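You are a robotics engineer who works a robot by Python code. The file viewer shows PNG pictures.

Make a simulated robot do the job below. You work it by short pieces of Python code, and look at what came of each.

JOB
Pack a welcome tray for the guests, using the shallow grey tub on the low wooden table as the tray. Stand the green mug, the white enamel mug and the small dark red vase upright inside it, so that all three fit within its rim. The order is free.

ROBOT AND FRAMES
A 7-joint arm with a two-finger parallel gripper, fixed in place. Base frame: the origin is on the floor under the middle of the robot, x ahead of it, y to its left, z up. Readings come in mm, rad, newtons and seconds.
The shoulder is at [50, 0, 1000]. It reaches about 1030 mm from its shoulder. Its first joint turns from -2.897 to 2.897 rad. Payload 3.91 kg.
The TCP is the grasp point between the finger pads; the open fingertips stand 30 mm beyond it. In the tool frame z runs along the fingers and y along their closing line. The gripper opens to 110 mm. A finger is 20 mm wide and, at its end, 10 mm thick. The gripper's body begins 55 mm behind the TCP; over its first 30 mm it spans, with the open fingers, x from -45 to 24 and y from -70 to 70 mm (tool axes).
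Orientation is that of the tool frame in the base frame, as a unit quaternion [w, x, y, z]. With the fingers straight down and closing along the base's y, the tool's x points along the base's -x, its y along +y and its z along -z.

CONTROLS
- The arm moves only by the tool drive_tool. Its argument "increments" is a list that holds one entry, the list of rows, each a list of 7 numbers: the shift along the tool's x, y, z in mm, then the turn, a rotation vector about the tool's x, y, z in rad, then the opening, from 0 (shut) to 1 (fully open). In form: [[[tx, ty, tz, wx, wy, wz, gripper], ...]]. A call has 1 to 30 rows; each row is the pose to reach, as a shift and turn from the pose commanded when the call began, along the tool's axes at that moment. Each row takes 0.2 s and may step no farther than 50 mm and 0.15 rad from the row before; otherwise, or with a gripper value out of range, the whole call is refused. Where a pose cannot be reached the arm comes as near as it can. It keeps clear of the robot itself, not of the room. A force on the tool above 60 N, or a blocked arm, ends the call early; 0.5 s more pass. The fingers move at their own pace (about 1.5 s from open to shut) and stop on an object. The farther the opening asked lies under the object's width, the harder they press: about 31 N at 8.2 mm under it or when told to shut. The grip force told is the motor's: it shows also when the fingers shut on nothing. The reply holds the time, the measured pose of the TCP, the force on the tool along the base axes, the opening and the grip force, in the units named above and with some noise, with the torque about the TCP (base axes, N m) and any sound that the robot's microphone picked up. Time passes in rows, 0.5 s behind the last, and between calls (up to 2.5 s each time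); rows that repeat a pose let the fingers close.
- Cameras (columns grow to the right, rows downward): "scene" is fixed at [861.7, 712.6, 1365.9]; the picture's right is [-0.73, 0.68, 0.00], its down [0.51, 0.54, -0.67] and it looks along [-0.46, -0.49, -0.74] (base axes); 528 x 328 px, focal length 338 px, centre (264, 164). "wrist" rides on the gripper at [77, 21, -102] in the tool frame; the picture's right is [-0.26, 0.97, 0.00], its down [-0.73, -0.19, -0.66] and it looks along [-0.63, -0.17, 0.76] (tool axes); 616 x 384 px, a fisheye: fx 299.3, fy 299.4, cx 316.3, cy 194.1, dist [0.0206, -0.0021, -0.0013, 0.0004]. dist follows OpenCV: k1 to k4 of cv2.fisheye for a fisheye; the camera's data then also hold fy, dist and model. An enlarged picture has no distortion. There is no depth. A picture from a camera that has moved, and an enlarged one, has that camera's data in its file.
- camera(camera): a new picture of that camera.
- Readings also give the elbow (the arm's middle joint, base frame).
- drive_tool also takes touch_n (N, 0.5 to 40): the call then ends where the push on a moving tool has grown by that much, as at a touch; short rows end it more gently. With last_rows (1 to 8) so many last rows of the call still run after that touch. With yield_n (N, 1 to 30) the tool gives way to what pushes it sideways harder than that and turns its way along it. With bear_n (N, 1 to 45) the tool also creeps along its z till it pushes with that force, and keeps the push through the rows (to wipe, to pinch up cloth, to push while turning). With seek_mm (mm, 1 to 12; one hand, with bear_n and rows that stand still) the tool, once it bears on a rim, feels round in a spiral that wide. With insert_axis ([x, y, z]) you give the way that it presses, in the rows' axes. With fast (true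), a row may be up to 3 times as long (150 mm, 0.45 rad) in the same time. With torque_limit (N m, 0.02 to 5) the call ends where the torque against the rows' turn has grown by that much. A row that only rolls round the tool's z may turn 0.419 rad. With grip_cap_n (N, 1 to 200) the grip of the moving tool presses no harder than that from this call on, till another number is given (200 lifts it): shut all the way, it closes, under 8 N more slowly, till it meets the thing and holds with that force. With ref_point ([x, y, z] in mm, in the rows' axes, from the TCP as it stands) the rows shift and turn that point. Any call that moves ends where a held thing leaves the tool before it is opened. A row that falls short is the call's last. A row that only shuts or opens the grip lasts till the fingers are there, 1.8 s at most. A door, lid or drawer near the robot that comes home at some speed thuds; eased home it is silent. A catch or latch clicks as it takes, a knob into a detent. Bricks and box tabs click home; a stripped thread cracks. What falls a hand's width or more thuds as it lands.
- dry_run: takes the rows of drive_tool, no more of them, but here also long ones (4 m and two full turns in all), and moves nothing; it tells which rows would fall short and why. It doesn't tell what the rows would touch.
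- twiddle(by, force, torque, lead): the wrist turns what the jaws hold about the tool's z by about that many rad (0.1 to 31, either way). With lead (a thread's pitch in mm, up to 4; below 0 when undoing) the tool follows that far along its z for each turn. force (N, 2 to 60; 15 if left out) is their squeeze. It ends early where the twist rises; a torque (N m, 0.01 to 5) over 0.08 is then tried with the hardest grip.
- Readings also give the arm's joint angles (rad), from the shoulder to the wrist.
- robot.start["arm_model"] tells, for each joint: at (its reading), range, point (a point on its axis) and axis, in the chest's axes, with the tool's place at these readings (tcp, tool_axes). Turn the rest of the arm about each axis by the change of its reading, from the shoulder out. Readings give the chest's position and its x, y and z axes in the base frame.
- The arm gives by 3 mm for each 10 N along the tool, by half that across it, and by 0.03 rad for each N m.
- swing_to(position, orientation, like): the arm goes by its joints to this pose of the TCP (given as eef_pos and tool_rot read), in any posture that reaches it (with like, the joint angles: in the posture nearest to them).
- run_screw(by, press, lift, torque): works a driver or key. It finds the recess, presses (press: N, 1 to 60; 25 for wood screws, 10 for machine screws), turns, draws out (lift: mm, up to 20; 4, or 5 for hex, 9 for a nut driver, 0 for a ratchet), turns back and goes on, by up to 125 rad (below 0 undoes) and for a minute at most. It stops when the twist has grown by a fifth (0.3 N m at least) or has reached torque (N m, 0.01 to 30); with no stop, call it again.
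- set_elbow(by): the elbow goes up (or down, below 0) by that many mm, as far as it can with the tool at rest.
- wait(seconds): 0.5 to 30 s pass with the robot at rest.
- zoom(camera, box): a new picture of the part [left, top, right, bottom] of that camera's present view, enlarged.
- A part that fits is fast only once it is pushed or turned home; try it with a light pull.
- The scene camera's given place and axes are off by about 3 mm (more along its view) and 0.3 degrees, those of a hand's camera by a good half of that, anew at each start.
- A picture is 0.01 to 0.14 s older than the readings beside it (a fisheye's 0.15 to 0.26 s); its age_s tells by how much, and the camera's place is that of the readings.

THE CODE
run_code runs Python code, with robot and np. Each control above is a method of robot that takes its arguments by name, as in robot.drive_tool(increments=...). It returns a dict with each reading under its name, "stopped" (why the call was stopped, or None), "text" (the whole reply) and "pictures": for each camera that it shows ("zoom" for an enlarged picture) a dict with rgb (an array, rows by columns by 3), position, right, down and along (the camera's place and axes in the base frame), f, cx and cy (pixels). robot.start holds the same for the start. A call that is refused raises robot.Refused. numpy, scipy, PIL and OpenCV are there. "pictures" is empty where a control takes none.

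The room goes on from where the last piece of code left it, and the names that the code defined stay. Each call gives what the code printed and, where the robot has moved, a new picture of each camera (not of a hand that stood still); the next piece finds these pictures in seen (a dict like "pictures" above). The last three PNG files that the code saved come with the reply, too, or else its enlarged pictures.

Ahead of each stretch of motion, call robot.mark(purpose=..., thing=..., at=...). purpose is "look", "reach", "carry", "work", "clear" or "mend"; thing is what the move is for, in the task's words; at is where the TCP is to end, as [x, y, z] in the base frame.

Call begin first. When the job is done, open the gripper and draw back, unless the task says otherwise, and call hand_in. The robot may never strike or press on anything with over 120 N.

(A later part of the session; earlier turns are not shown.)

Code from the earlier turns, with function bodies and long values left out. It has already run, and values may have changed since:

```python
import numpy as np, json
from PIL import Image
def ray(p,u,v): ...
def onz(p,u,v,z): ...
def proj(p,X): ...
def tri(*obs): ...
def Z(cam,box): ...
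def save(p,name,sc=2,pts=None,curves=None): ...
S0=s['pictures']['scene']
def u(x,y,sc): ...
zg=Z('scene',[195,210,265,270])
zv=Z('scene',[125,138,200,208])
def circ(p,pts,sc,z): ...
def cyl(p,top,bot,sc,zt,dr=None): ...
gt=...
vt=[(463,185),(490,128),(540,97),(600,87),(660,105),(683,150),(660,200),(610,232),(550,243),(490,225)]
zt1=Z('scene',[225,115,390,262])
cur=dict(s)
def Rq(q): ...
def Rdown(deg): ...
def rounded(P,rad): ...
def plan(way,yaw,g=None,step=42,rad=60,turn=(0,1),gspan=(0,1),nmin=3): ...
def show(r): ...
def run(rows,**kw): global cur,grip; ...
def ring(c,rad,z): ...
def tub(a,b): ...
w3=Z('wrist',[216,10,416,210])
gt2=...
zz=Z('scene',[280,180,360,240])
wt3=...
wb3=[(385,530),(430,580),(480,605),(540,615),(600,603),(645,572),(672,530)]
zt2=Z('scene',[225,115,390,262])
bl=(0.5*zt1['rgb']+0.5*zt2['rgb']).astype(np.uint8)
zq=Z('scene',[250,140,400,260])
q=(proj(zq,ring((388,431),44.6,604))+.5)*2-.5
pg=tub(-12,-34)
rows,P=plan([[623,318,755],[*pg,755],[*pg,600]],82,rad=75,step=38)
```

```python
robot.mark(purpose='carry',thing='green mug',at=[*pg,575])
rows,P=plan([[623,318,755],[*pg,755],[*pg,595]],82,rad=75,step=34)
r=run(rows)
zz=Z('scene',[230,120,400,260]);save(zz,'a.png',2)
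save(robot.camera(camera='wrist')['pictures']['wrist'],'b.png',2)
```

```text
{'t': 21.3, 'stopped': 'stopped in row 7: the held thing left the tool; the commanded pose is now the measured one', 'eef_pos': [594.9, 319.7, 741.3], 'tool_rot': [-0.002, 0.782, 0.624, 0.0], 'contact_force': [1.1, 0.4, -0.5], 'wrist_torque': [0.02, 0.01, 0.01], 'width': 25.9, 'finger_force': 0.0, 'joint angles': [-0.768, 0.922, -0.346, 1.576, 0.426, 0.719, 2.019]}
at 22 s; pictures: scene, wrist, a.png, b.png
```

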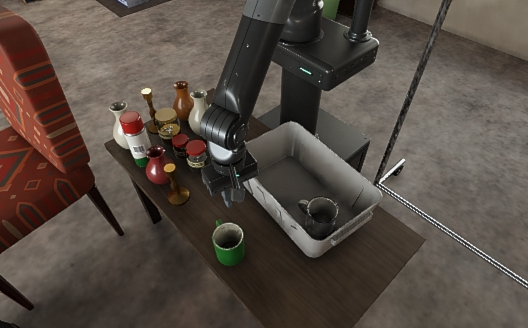

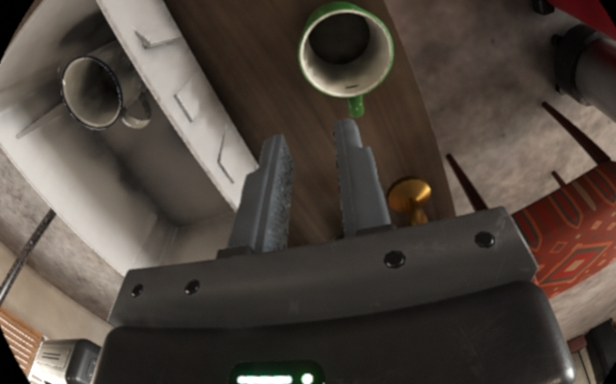

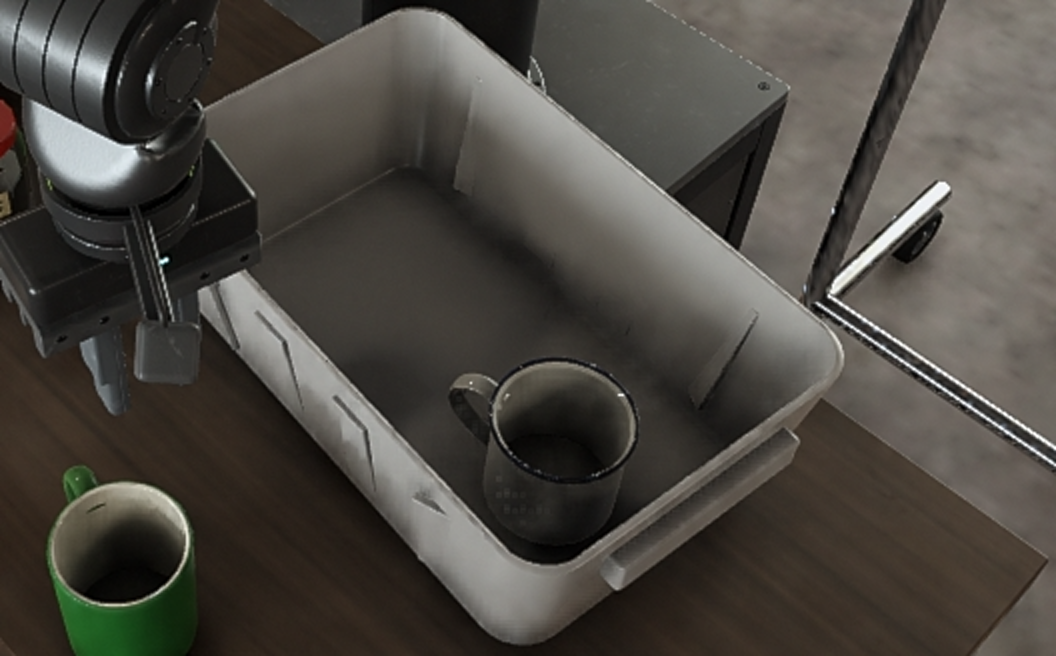

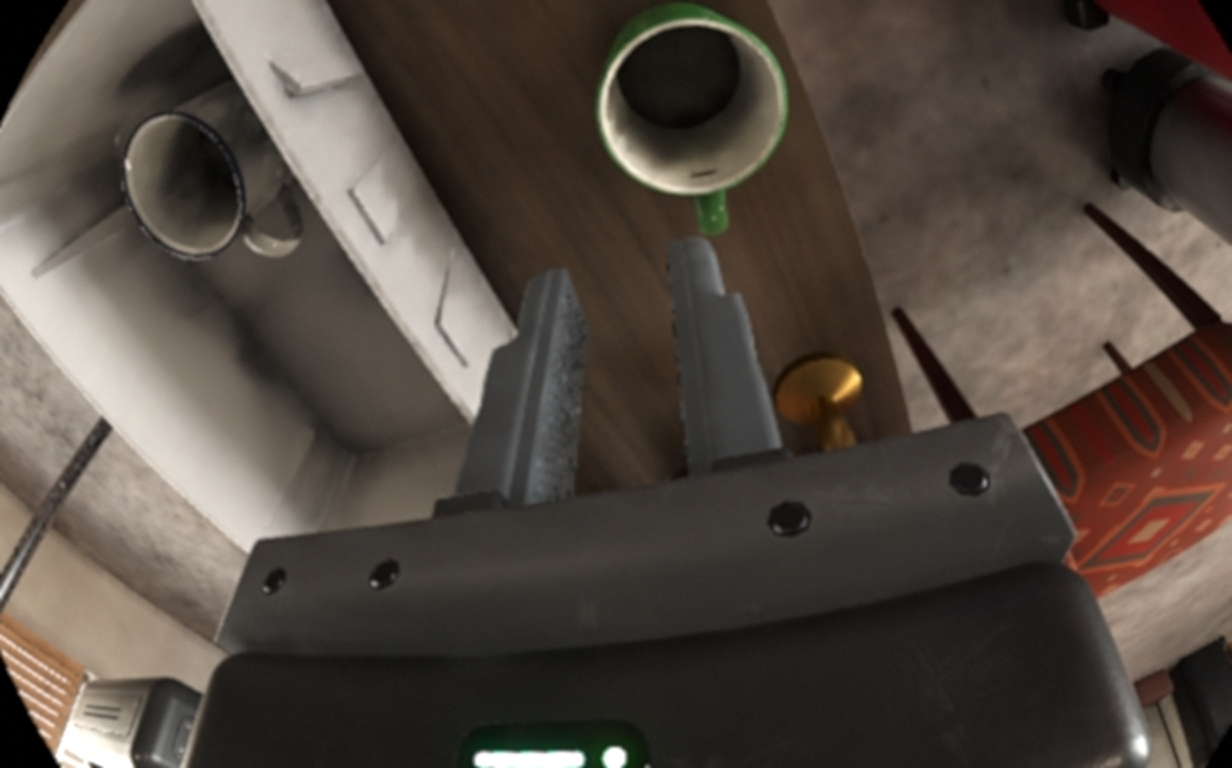

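```python
print(r['text']); print(np.array(rows)[:8].round(2))
zg2=Z('scene',[195,210,265,270]);save(zg2,'a.png',2.5,curves=[ring((622.2,319.2),39.7,591)])
w4=Z('wrist',[280,0,420,130]);save(w4,'b.png',2,curves=[ring((621.3,318),40.3,592)])
```

```text
t: 21.3
eef_pos: [594.9, 319.7, 741.3]
tool_rot: [-0.002, 0.782, 0.624, 0.0]
contact_force: [1.1, 0.4, -0.5]
wrist_torque: [0.02, 0.01, 0.01]
width: 25.9
finger_force: 0.0
joint angles: [-0.768, 0.922, -0.346, 1.576, 0.426, 0.719, 2.019]
elbow: [316.7, 239.9, 1224.8]
joints allow a turn about the tool's z of: [1.396, -6.109]
chest position: [0.7, 0.4, 1000.6]
chest axes: [[1.0, 0.0004, -0.0002], [-0.0004, 1.0, -0.0001], [0.0002, 0.0001, 1.0]]
stopped in row 7: the held thing left the tool; the commanded pose is now the measured one
[[  -0.01   -0.01   -6.72   -0.      0.     -0.      0.  ]
 [  -0.03   -0.05  -26.9    -0.      0.     -0.01    0.  ]
 [  -0.07   -0.11  -60.52   -0.      0.     -0.01    0.  ]
 [  -0.11   -0.18  -94.14   -0.      0.     -0.02    0.  ]
 [  -0.41   -1.29 -127.72   -0.      0.     -0.03    0.  ]
 [  -3.05  -12.07 -159.13   -0.      0.     -0.03    0.  ]
 [  -9.16  -37.23 -179.72   -0.      0.     -0.04    0.  ]
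 [ -16.91  -69.17 -185.88   -0.      0.     -0.05    0.  ]]
at 22 s; pictures: a.png, b.png
```

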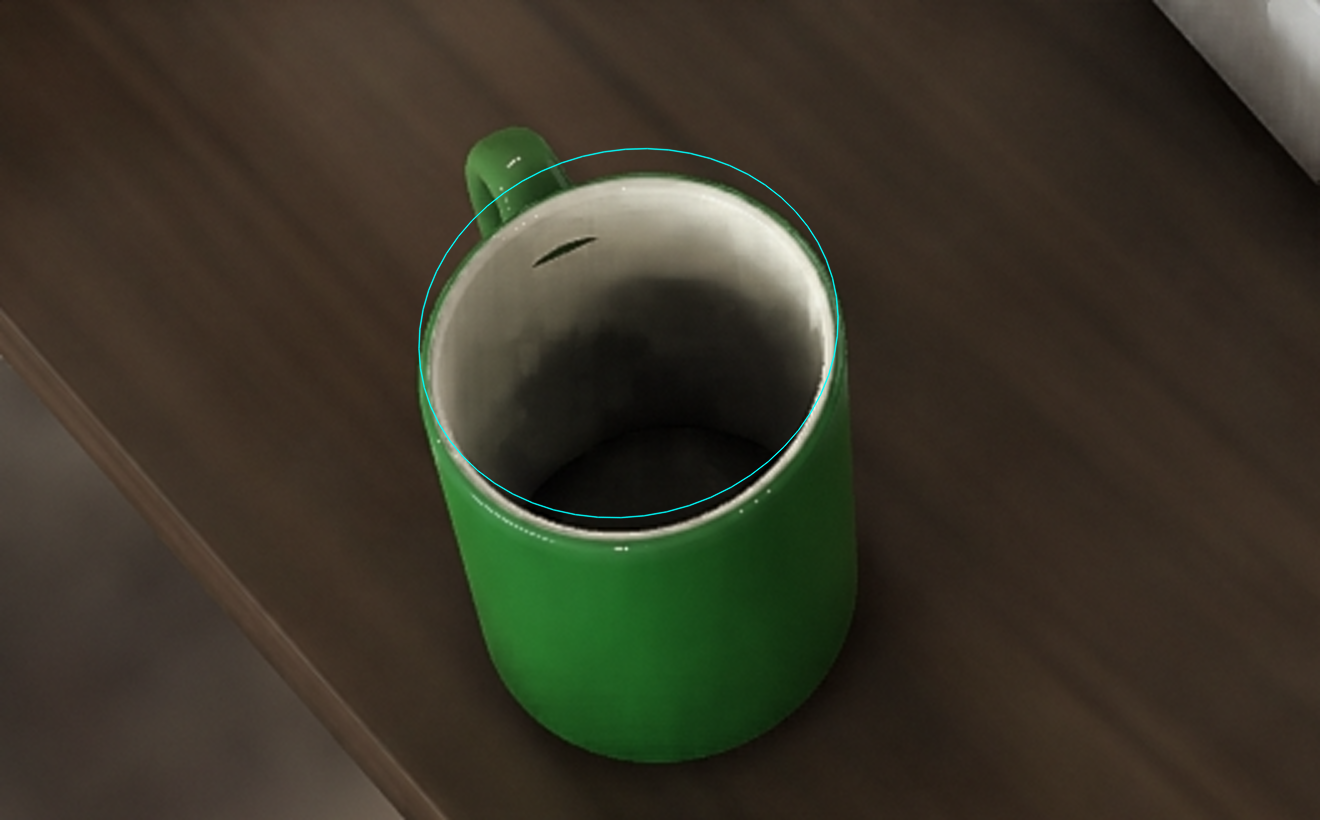

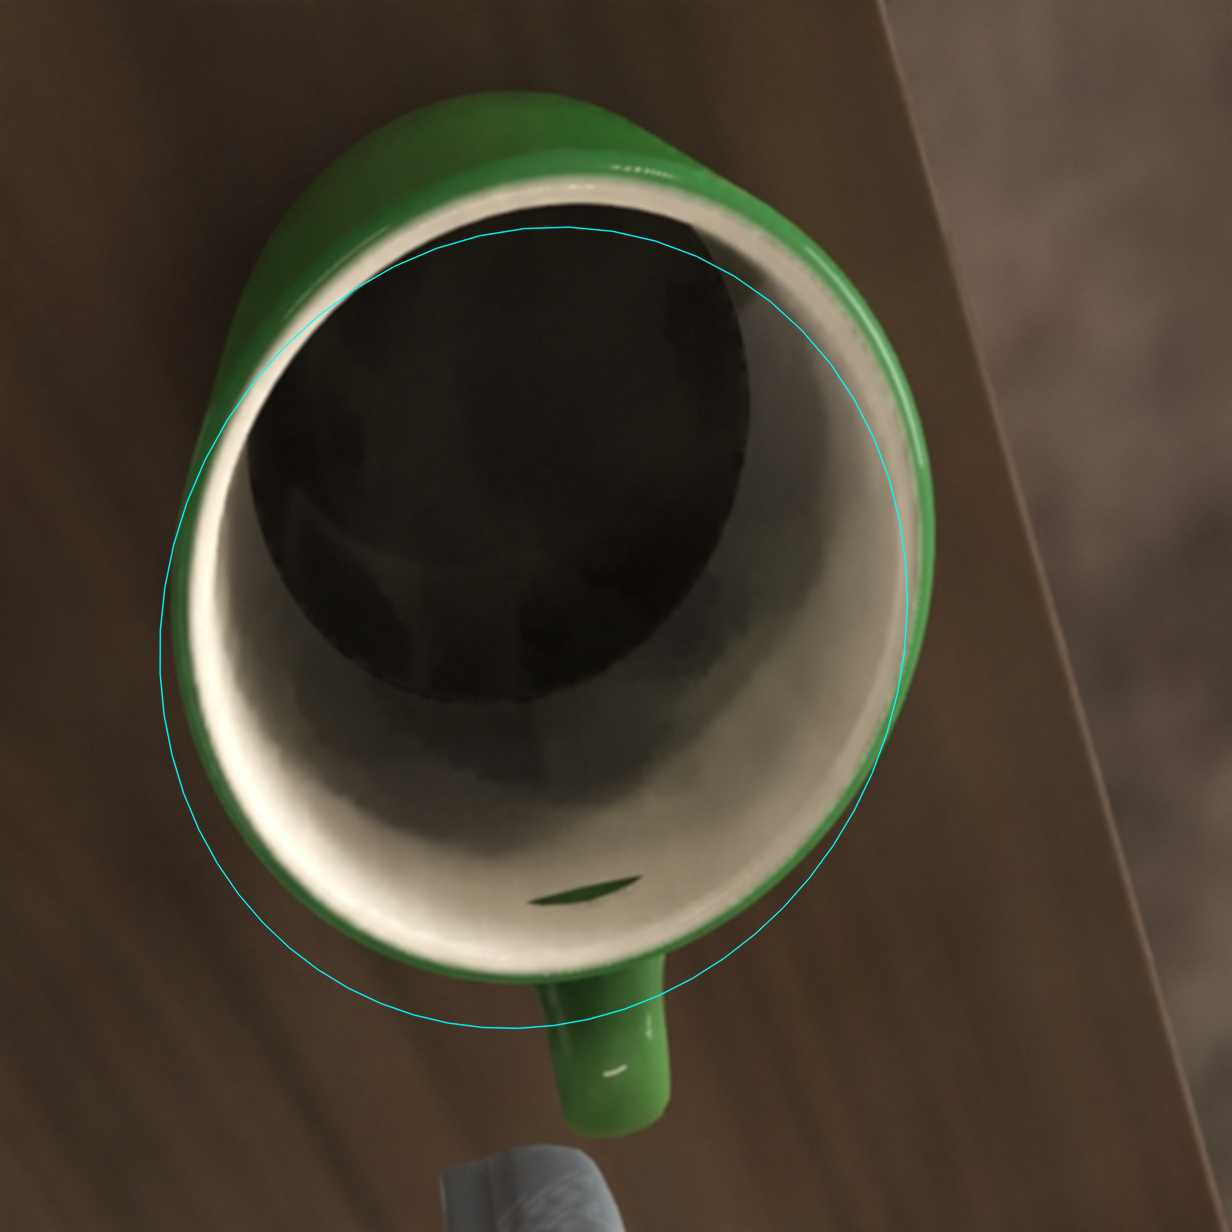

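```python
gt4=[(170,610),(215,410),(380,225),(580,160),(760,205),(885,345),(936,530),(890,735),(790,875),(663,952),(530,984),(390,955),(270,870),(195,745)]
c,_=circ(w4,gt4,2,592);print(c,_)
grip=25.9/110
robot.mark(purpose='mend',thing='green mug',at=[c[0],c[1],549])
rows,P=plan([[c[0],c[1],715],[c[0],c[1],549]],77,g=1.0,step=14,rad=30,gspan=(0,0.01))
print(len(rows),P[:,2].round())
rows.append(rows[-1][:6]+[0.0])
```

```text
[625.3 322.   40.3] 0.6
17 [739. 734. 724. 712. 699. 685. 671. 657. 643. 630. 616. 602. 588. 574.
 560. 552. 549.]
at 22 s; pictures: none, as the robot has not moved
```

```python
rows,P=plan([[c[0],c[1],700],[c[0],c[1],645]],77,g=1.0,step=24,rad=40,gspan=(0,0.01))
r=run(rows)
assert r['width']>105
rows,P=plan([[c[0],c[1],549]],77,step=26)
rows.append(rows[-1][:6]+[0.0])
r=run(rows)
Wg0=r['pictures']['wrist']
r=run([[0,0,-d,0,0,0,0] for d in (1.5,4,7,10,12,12,12)])
Wg1=robot.camera(camera='wrist')['pictures']['wrist']
Image.fromarray(np.vstack([Wg0['rgb'],Wg1['rgb']])).resize((924,1152)).save('a.png')
```

```text
{'t': 23.3, 'stopped': None, 'eef_pos': [627.9, 322.7, 645.4], 'tool_rot': [0.0, 0.783, 0.622, 0.003], 'contact_force': [-0.7, -0.2, -0.6], 'wrist_torque': [0.03, 0.01, -0.02], 'width': 109.8, 'finger_force': 0.0, 'joint angles': [-0.707, 1.136, -0.307, 1.407, 0.461, 0.665, 2.002]}
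{'t': 26.8, 'stopped': None, 'eef_pos': [624.1, 320.9, 548.6], 'tool_rot': [0.0, 0.783, 0.622, -0.003], 'contact_force': [0.3, -0.1, 0.2], 'wrist_torque': [-0.04, 0.05, 0.02], 'width': 77.2, 'finger_force': 30.7, 'joint angles': [-0.682, 1.323, -0.278, 1.29, 0.485, 0.602, 1.998]}
Traceback (most recent call last):
  File "code21", line 8, in <module>
    Wg0=r['pictures']['wrist']
        ~~~~~~~~~~~~~^^^^^^^^^
KeyError: 'wrist'
at 27 s; pictures: scene, wrist
```

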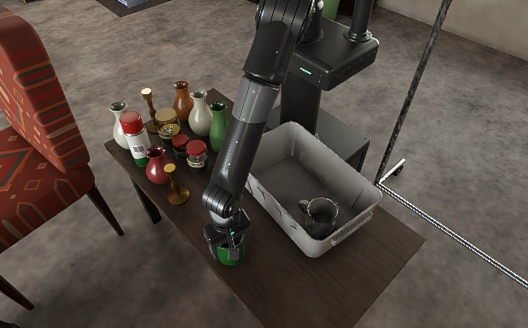

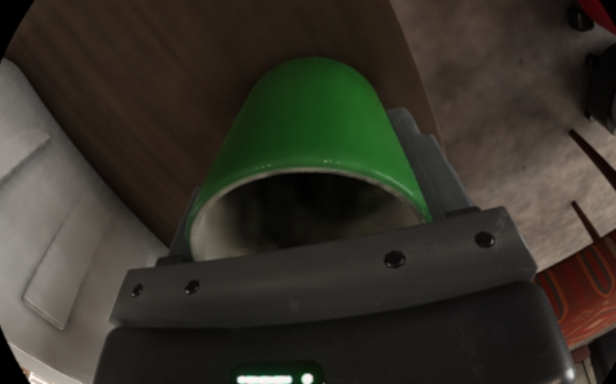

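```python
Wg0=seen['wrist']
robot.mark(purpose='carry',thing='green mug',at=[*pg,555])
r=run([[0,0,-d,0,0,0,0] for d in (1.5,4,7,10,12,12)])
Wg1=robot.camera(camera='wrist')['pictures']['wrist']
Image.fromarray(np.vstack([Wg0['rgb'],Wg1['rgb']])).resize((924,1152)).save('a.png')
```

```text
{'t': 28.1, 'stopped': None, 'eef_pos': [622.6, 321.0, 559.5], 'tool_rot': [0.0, 0.783, 0.622, -0.003], 'contact_force': [0.2, -0.2, -2.8], 'wrist_torque': [-0.02, 0.03, 0.01], 'width': 77.2, 'finger_force': 31.1, 'joint angles': [-0.688, 1.3, -0.279, 1.309, 0.485, 0.606, 1.998]}
at 28 s; pictures: scene, wrist, a.png
```

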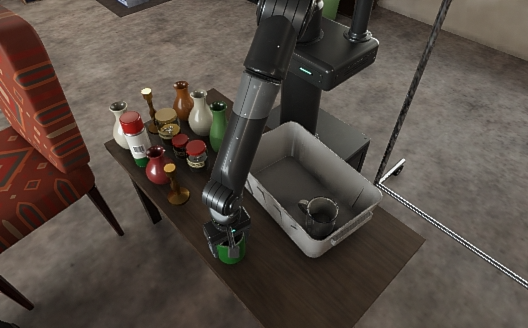

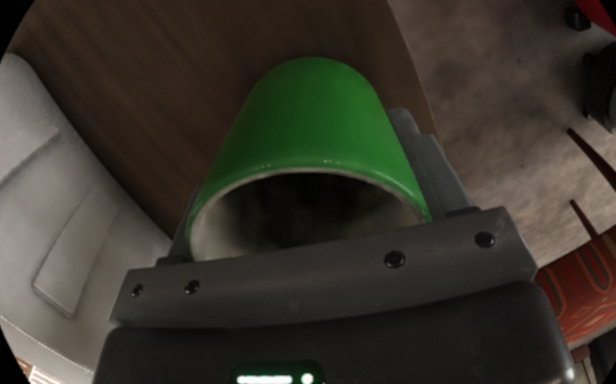

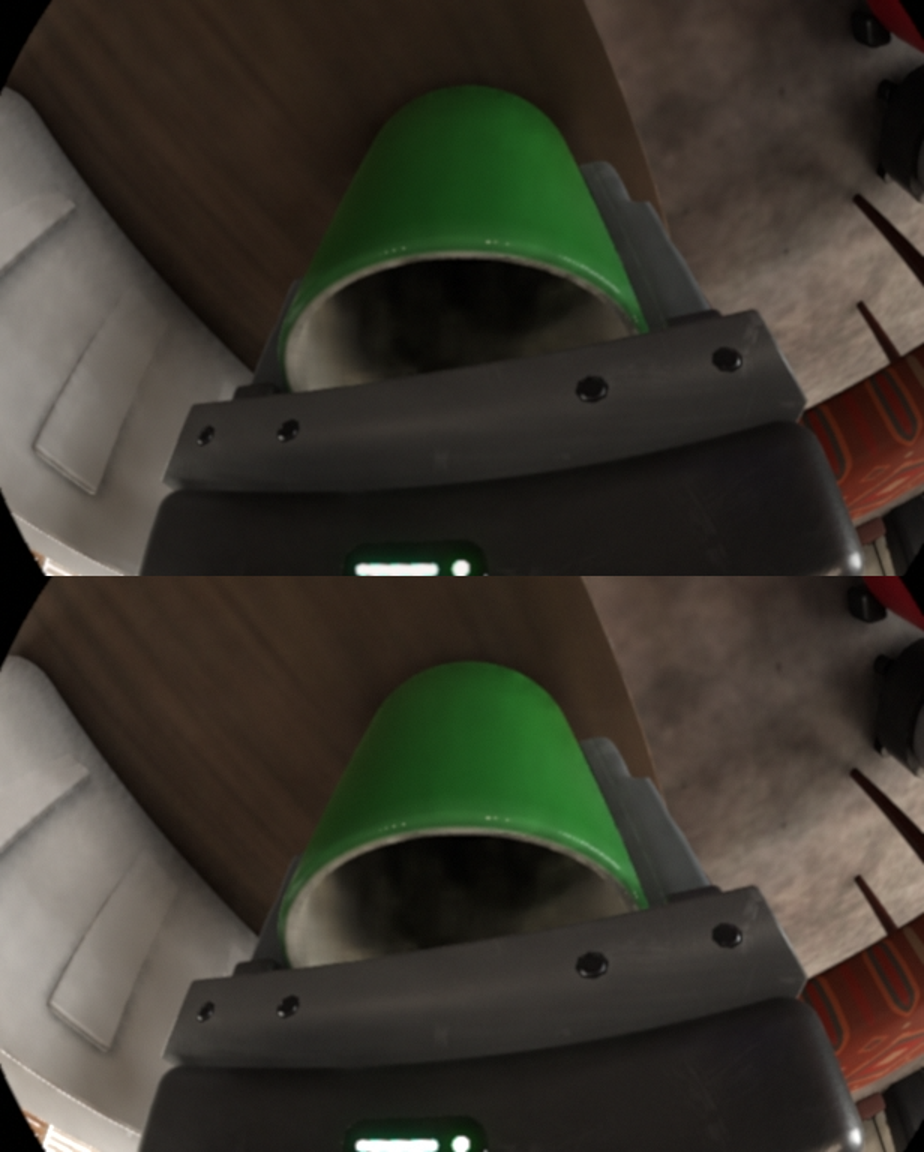

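```python
p=cur['eef_pos']
rows,P=plan([[p[0],p[1],728],[*pg,728],[*pg,572]],82,rad=70,step=24)
print(len(rows))
r=run(rows)
zz=Z('scene',[230,120,400,260]);save(zz,'a.png',2)
save(robot.camera(camera='wrist')['pictures']['wrist'],'b.png',2)
```

```text
27
{'t': 34.0, 'stopped': None, 'eef_pos': [321.5, 324.5, 571.5], 'tool_rot': [-0.002, 0.754, 0.656, 0.0], 'contact_force': [-1.1, -0.6, -3.3], 'wrist_torque': [0.03, 0.01, 0.0], 'width': 77.2, 'finger_force': 30.9, 'joint angles': [-0.873, 1.044, 0.0, 2.094, 0.621, 0.003, 1.962]}
at 34 s; pictures: scene, wrist, a.png, b.png
```

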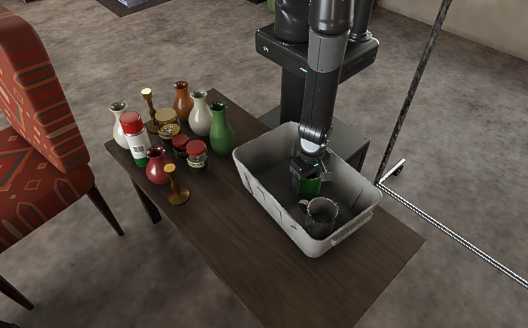

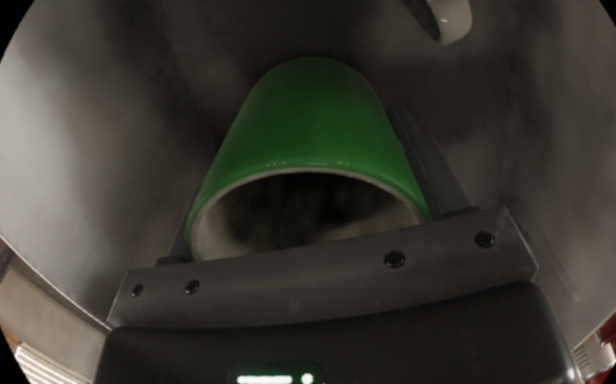

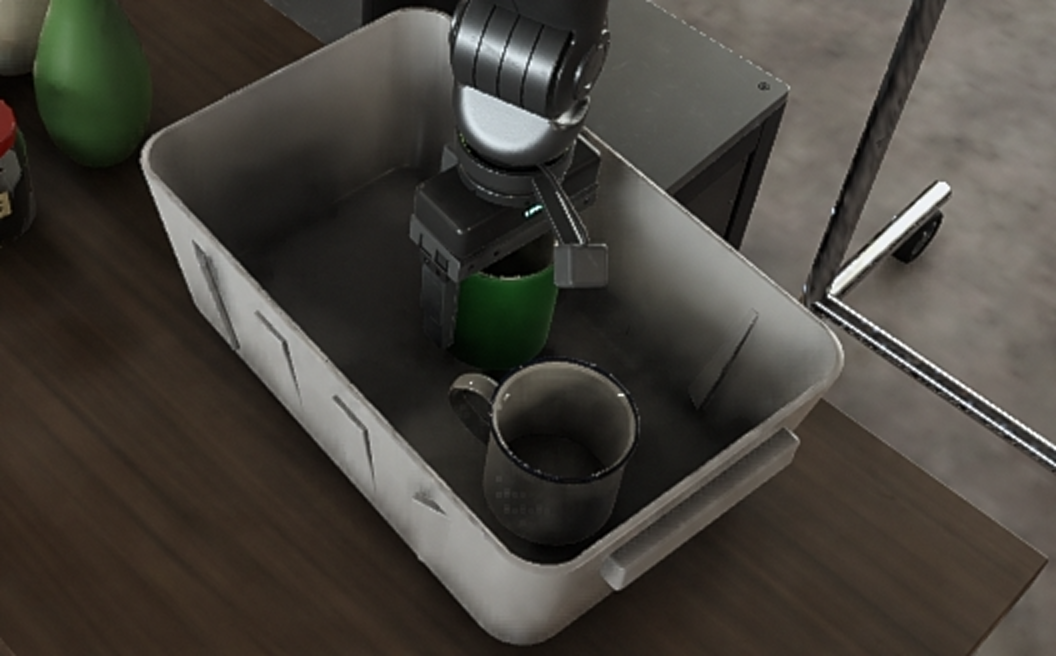

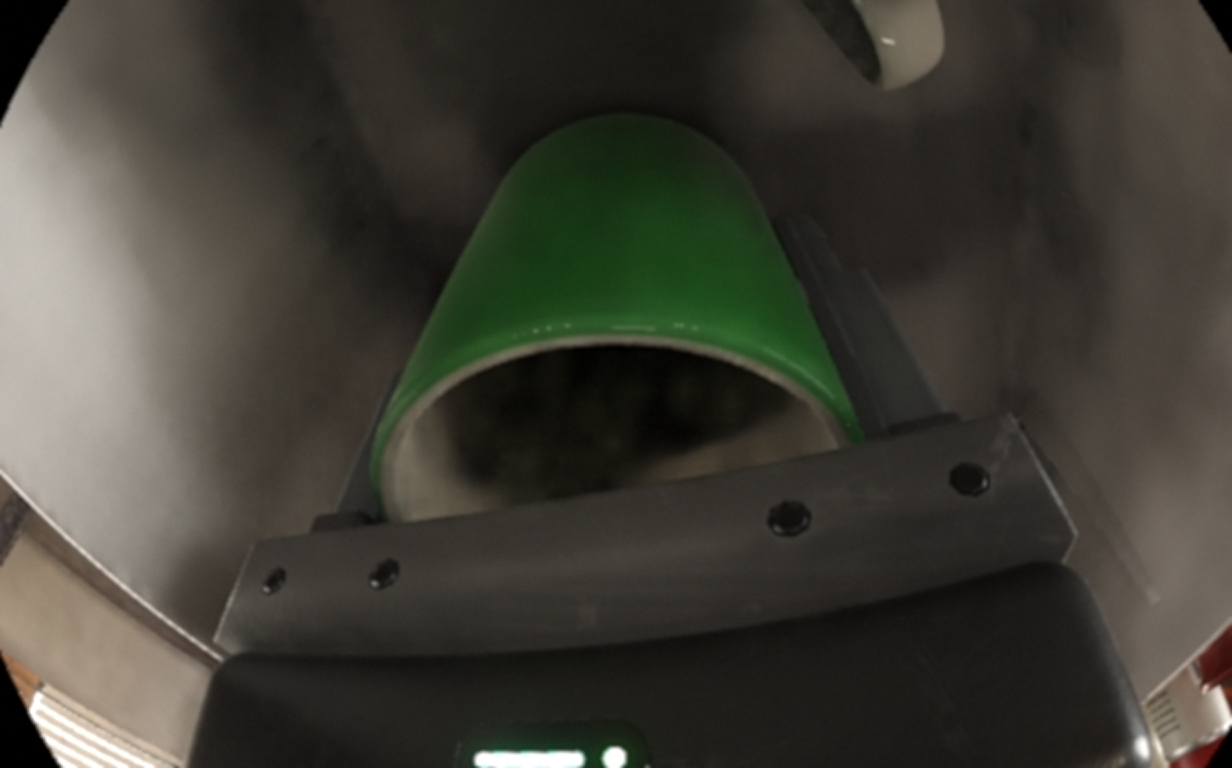

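```python
rows=[[0,0,d,0,0,0,0] for d in (4,8,11,13,15,16.5,18,19.5,21,22.5,24,25.5)]
r=run(rows,touch_n=4)
```

```text
{'t': 36.4, 'stopped': "stopped in row 10: the force on the tool changed by as much as was asked; the commanded pose now lies on the row's line, as far along as the tool got", 'eef_pos': [320.1, 324.8, 554.6], 'tool_rot': [-0.002, 0.754, 0.656, 0.0], 'contact_force': [-0.3, -0.5, -2.0], 'wrist_torque': [0.01, 0.01, 0.0], 'width': 77.2, 'finger_force': 31.4, 'joint angles': [-0.86, 1.087, 0.016, 2.068, 0.621, -0.017, 1.955]}
at 36 s; pictures: scene, wrist
```

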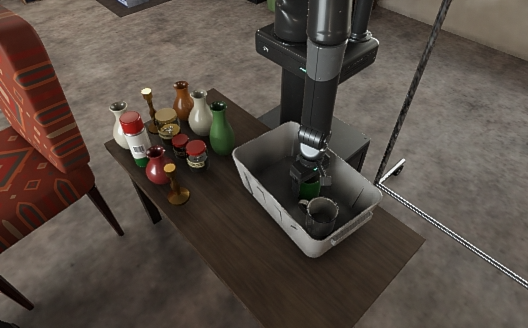

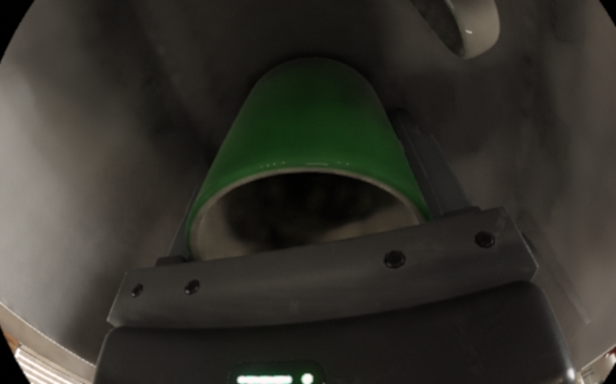

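```python
robot.mark(purpose='clear',thing='green mug',at=cur['eef_pos'])
r=run([[0,0,0,0,0,0,0.9]])
assert r['width']>94
Wr=robot.camera(camera='wrist')['pictures']['wrist']
robot.mark(purpose='reach',thing='small dark red vase',at=[616,-30,615])
p=cur['eef_pos']
rows,P=plan([[p[0],p[1],750],[616,-30,750],[616,-30,705]],90,g=0.8,rad=70,turn=(0.3,0.9),gspan=(0.4,0.6),step=32)
print(len(rows))
r=run(rows)
w5=Z('wrist',[196,0,436,230]); save(w5,'a.png',2,curves=[ring((616,-30),27.8,629)])
zz=Z('scene',[230,120,400,260]);save(zz,'b.png',2)
```

```text
{'t': 37.1, 'stopped': None, 'eef_pos': [320.1, 324.9, 554.3], 'tool_rot': [-0.002, 0.754, 0.657, 0.0], 'contact_force': [0.0, -0.6, -0.8], 'wrist_torque': [0.0, -0.05, 0.01], 'width': 99.4, 'finger_force': 0.1, 'joint angles': [-0.86, 1.089, 0.014, 2.068, 0.623, -0.017, 1.955]}
23
{'t': 42.0, 'stopped': None, 'eef_pos': [616.6, -31.4, 707.7], 'tool_rot': [0.002, 0.708, 0.706, 0.001], 'contact_force': [0.7, 0.0, 0.4], 'wrist_torque': [-0.04, -0.01, -0.01], 'width': 88.1, 'finger_force': 0.1, 'joint angles': [-0.129, 0.871, -0.237, 1.796, 0.368, 0.515, 1.223]}
at 42 s; pictures: scene, wrist, a.png, b.png
```

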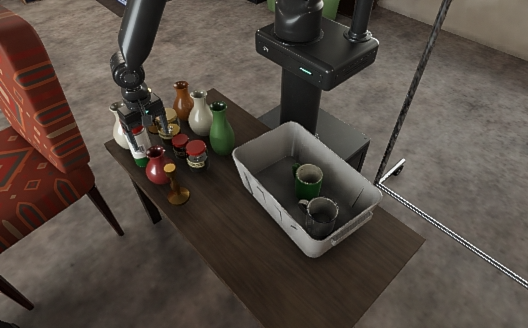

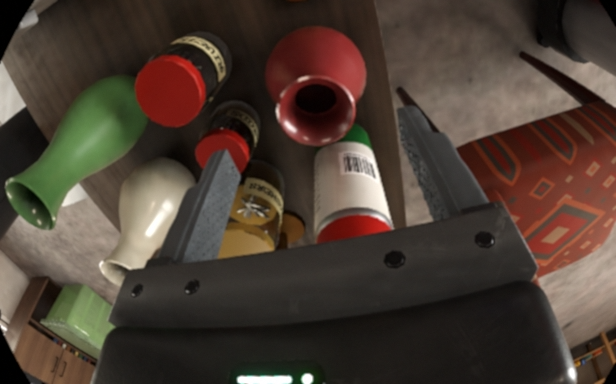

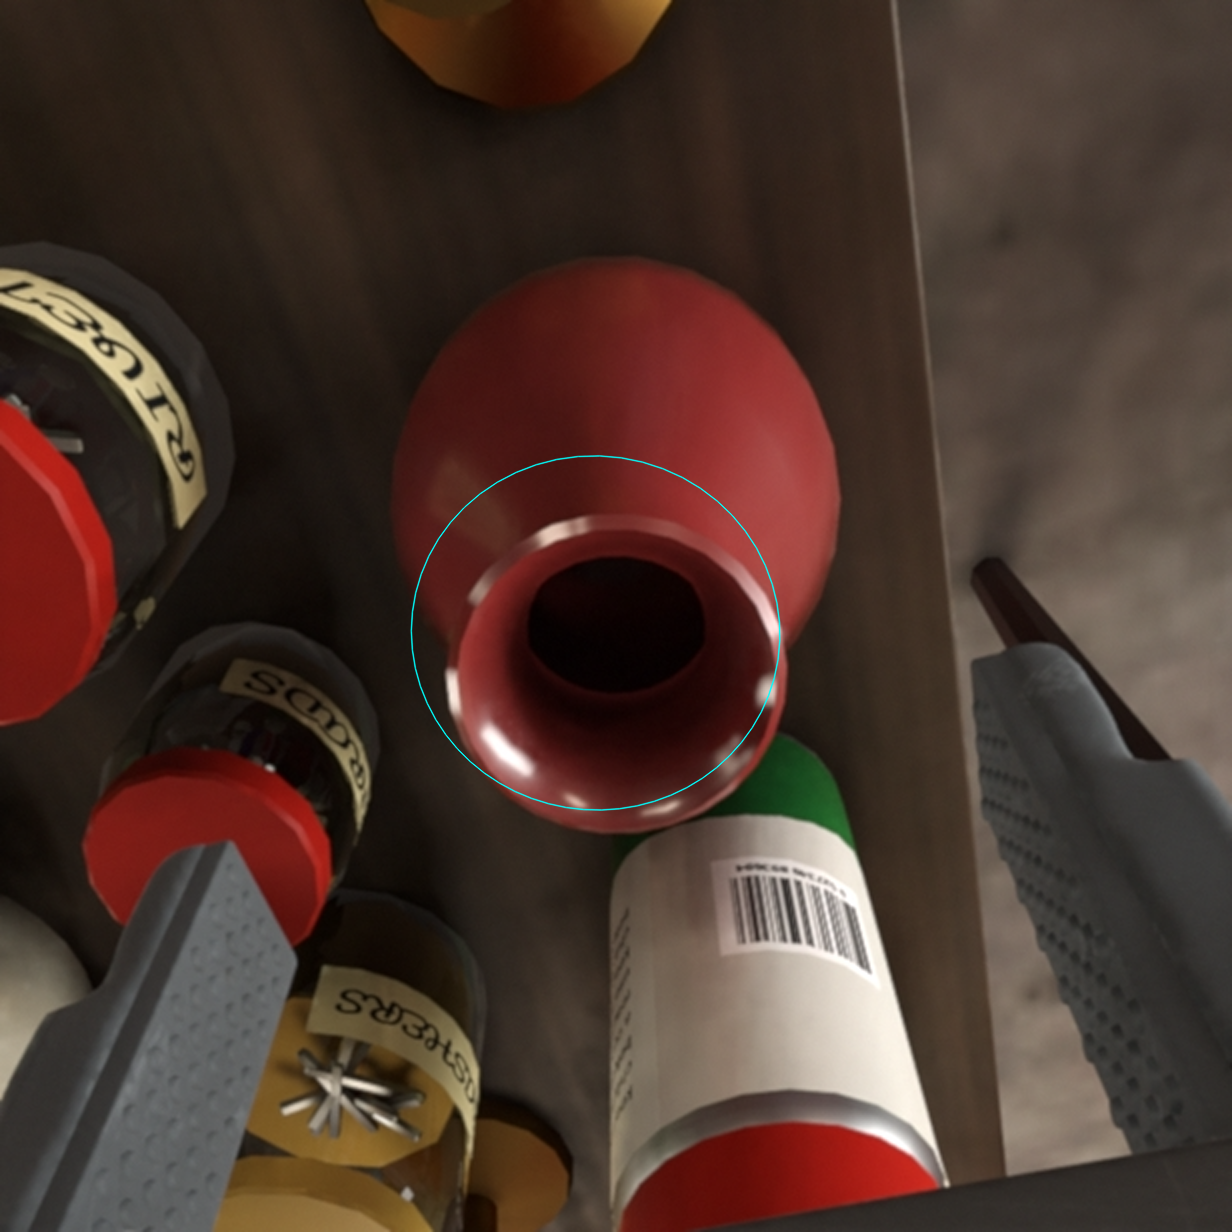

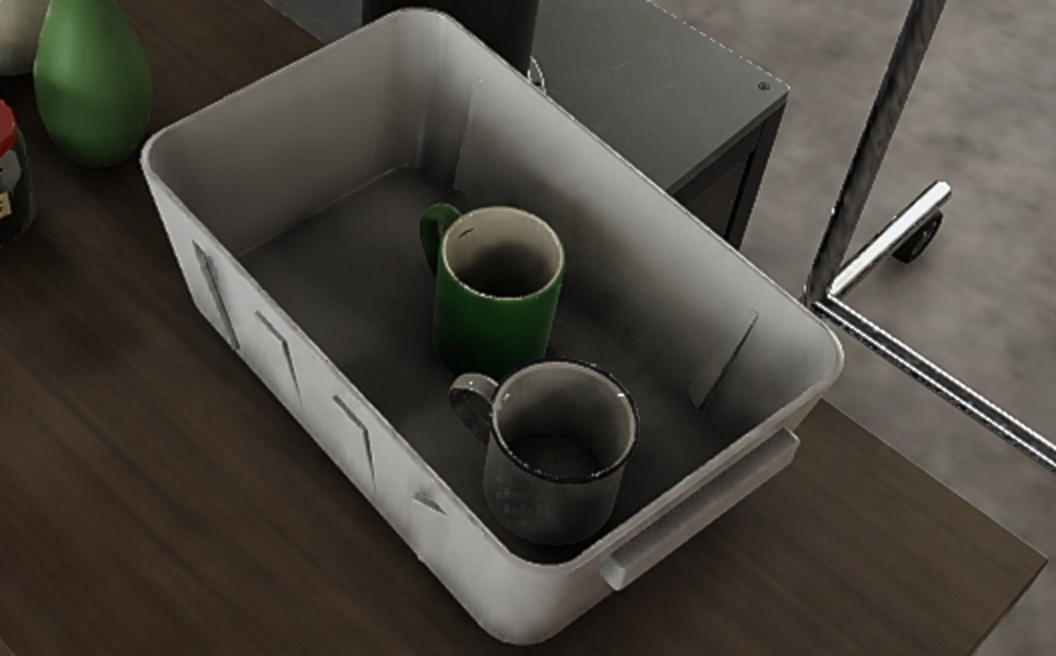

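```python
vt5=[(446,675),(470,593),(530,537),(615,515),(700,535),(762,590),(788,675),(770,750),(710,812),(620,834),(530,812),(465,750)]
vb5=[(391,500),(410,400),(470,315),(540,270),(620,256),(700,275),(770,325),(822,410),(841,495),(825,580),(410,585)]
for z in(610,615,620,625,630): print(z,circ(w5,vt5,2,z),circ(zv,vt,2.5,z))
for z in(530,540,550): print('belly',z,circ(w5,vb5,2,z))
print('barcode',tri((zv,*u(306,95,2.5)),(w5,*u(880,988,2))),tri((zv,*u(438,73,2.5)),(w5,*u(720,955,2))))
jt=[(935,115),(960,55),(1060,24),(1135,42),(1162,90),(1130,150),(1040,180),(965,160)]
W5=seen['wrist']
print('rivets lid',tri((zv,*u(1048,102,2.5)),(W5,169,92)))
print('green vase top',tri((S0,*u(655,319,3)),(W5,30,203)))
gt5=[(440,245),(460,217),(500,207),(545,222),(565,257),(550,288),(510,299),(460,282)]
gb5=[(436,345),(455,367),(490,377),(535,363),(549,345)]
print(circ(zz,gt5,2,597))
```

```text
610 (array([615.3, -46. ,  29.2]), 0.4) (array([610.2, -49.4,  28.6]), 0.4)
615 (array([615.9, -43.6,  28.4]), 0.4) (array([611.9, -44.3,  28.4]), 0.4)
620 (array([616.5, -41.3,  27.7]), 0.4) (array([613.5, -39.3,  28.2]), 0.4)
625 (array([617.1, -39. ,  27. ]), 0.3) (array([615.2, -34.2,  28. ]), 0.4)
630 (array([617.7, -36.7,  26.3]), 0.3) (array([616.9, -29.2,  27.8]), 0.4)
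belly 530 (array([615.7, -44.4,  48.8]), 0.8)
belly 540 (array([616.6, -41.1,  47.1]), 0.7)
belly 550 (array([617.4, -37.8,  45.3]), 0.7)
barcode (array([ 649.9, -121.9,  610.6]), [1.1, 1.1]) (array([ 619.5, -106.7,  608.8]), [1.1, 1.1])
rivets lid (array([498.1,  -0.6, 588. ]), [2.9, 2.9])
green vase top (array([386.2,  -6.8, 688.9]), [2.6, 2.6])
(array([317.8, 330.9,  38.9]), 1.2)
at 42 s; pictures: none, as the robot has not moved
```

```python
robot.mark(purpose='reach',thing='small dark red vase',at=[616.3,-41.5,612])
rows,P=plan([[616.3,-41.3,665],[616.3,-41.3,612]],90,step=24,rad=30)
rows.append(rows[-1][:6]+[0.0])
r=run(rows)
Wv0=robot.camera(camera='wrist')['pictures']['wrist']
assert 48<r['width']<62 and r['stopped'] is None
pv=tub(-103,38)
robot.mark(purpose='carry',thing='small dark red vase',at=[*pv,618])
r=run([[0,0,-d,0,0,0,0] for d in (2,6,11,15)])
Wv1=robot.camera(camera='wrist')['pictures']['wrist']
Image.fromarray(np.vstack([Wv0['rgb'],Wv1['rgb']])).resize((924,1152)).save('a.png')
zz=Z('scene',[100,95,200,210]);save(zz,'b.png',2)
```

```text
{'t': 45.0, 'stopped': None, 'eef_pos': [616.7, -40.1, 611.4], 'tool_rot': [0.003, 0.705, 0.709, -0.001], 'contact_force': [-1.1, -0.1, -0.5], 'wrist_torque': [0.0, -0.05, -0.01], 'width': 55.2, 'finger_force': 30.8, 'joint angles': [-0.07, 1.058, -0.178, 1.721, 0.403, 0.394, 1.173]}
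{'t': 46.1, 'stopped': None, 'eef_pos': [615.5, -39.0, 627.2], 'tool_rot': [0.003, 0.705, 0.709, -0.001], 'contact_force': [0.1, 1.0, -3.2], 'wrist_torque': [0.0, -0.03, -0.01], 'width': 55.2, 'finger_force': 30.8, 'joint angles': [-0.077, 1.03, -0.187, 1.733, 0.4, 0.412, 1.176]}
at 46 s; pictures: scene, wrist, a.png, b.png
```

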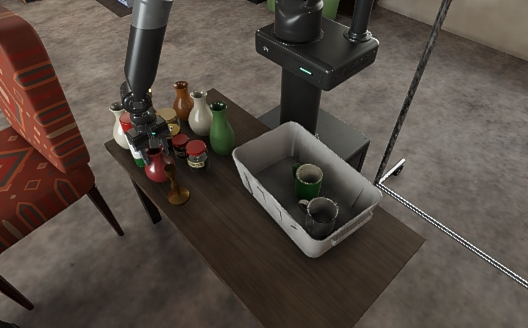

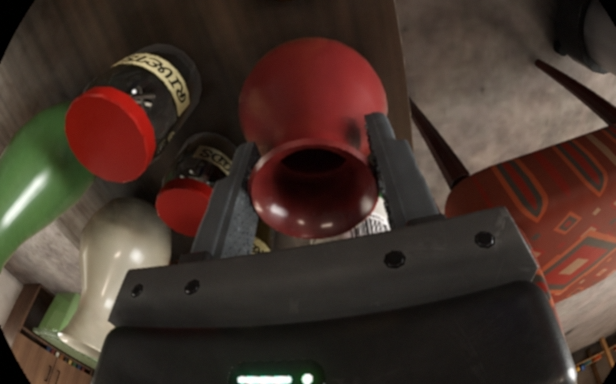

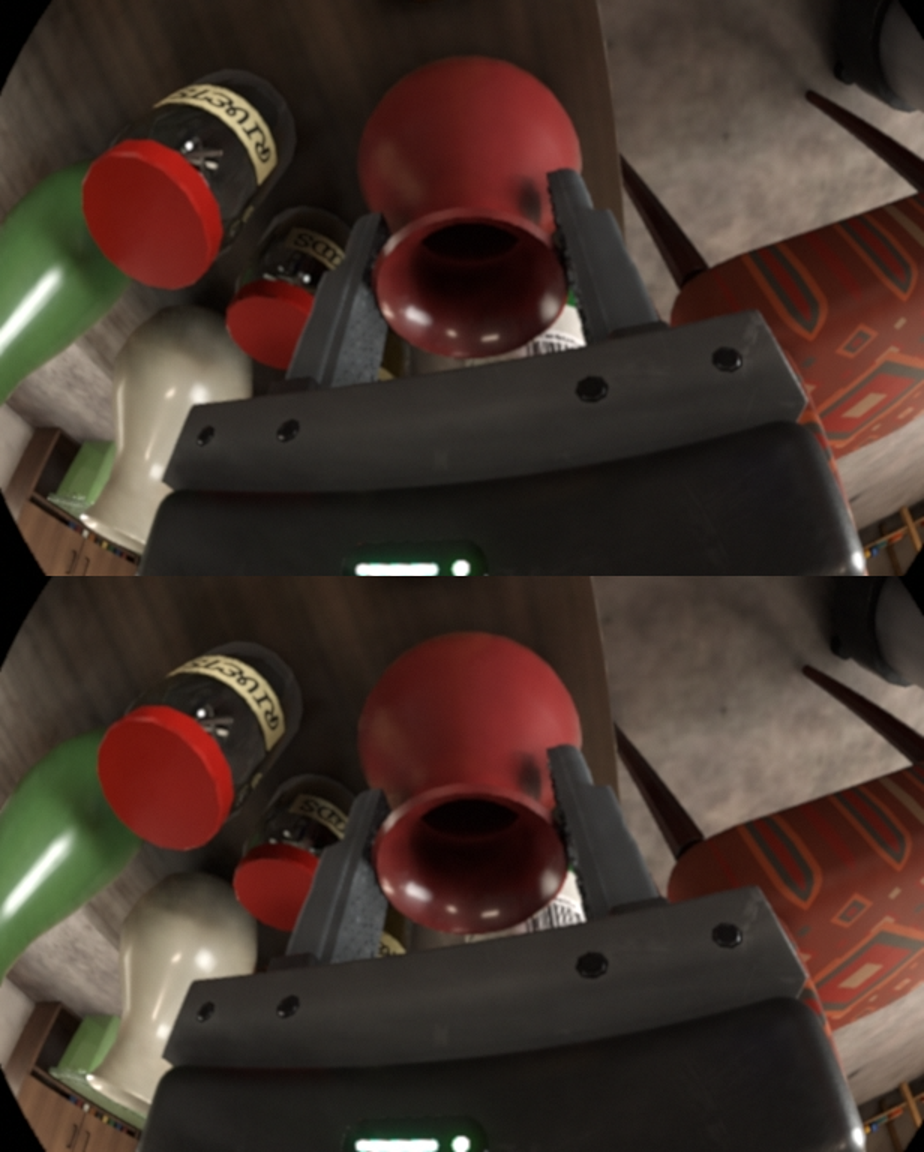

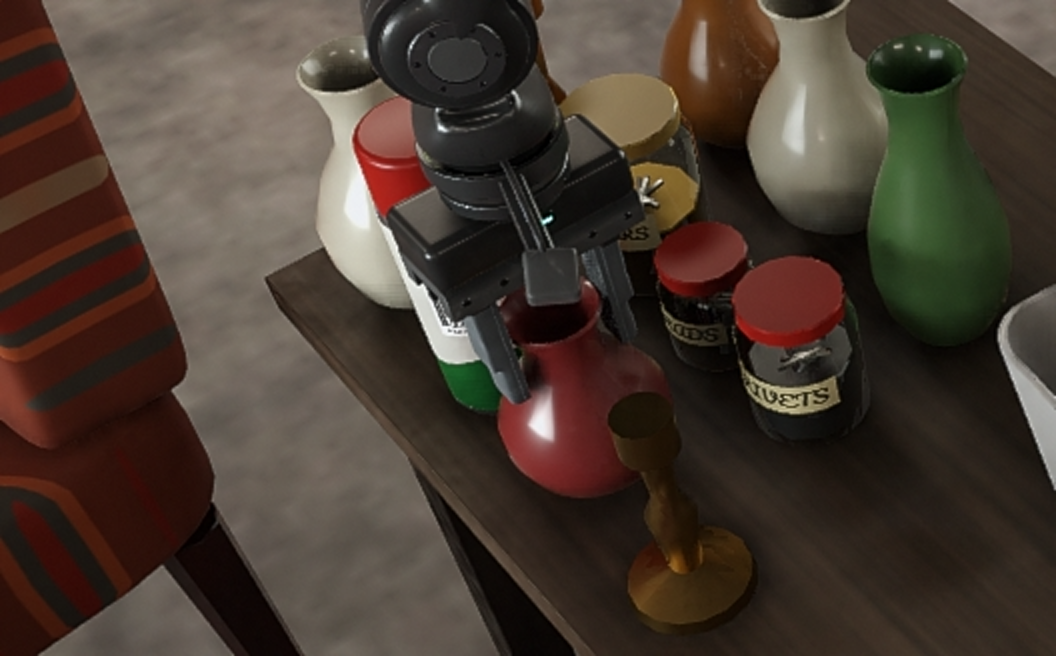

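```python
p=cur['eef_pos']
rows,P=plan([[p[0],p[1],797],[*pv,797],[*pv,635]],90,rad=65,step=26)
print(len(rows)); d=robot.dry_run(increments=[rows])['text'];print(d)
assert 'every row' in d
r=run(rows)
zz=Z('scene',[220,100,400,260]);save(zz,'a.png',2.5)
save(robot.camera(camera='wrist')['pictures']['wrist'],'b.png',2)
```

```text
27
every row is in reach
{'t': 52.0, 'stopped': None, 'eef_pos': [382.9, 226.8, 635.1], 'tool_rot': [-0.001, 0.709, 0.705, 0.001], 'contact_force': [-1.2, 0.4, -3.0], 'wrist_torque': [0.0, 0.02, -0.03], 'width': 55.2, 'finger_force': 30.9, 'joint angles': [-0.623, 0.876, -0.026, 2.227, 0.531, 0.044, 1.651]}
at 52 s; pictures: scene, wrist, a.png, b.png
```

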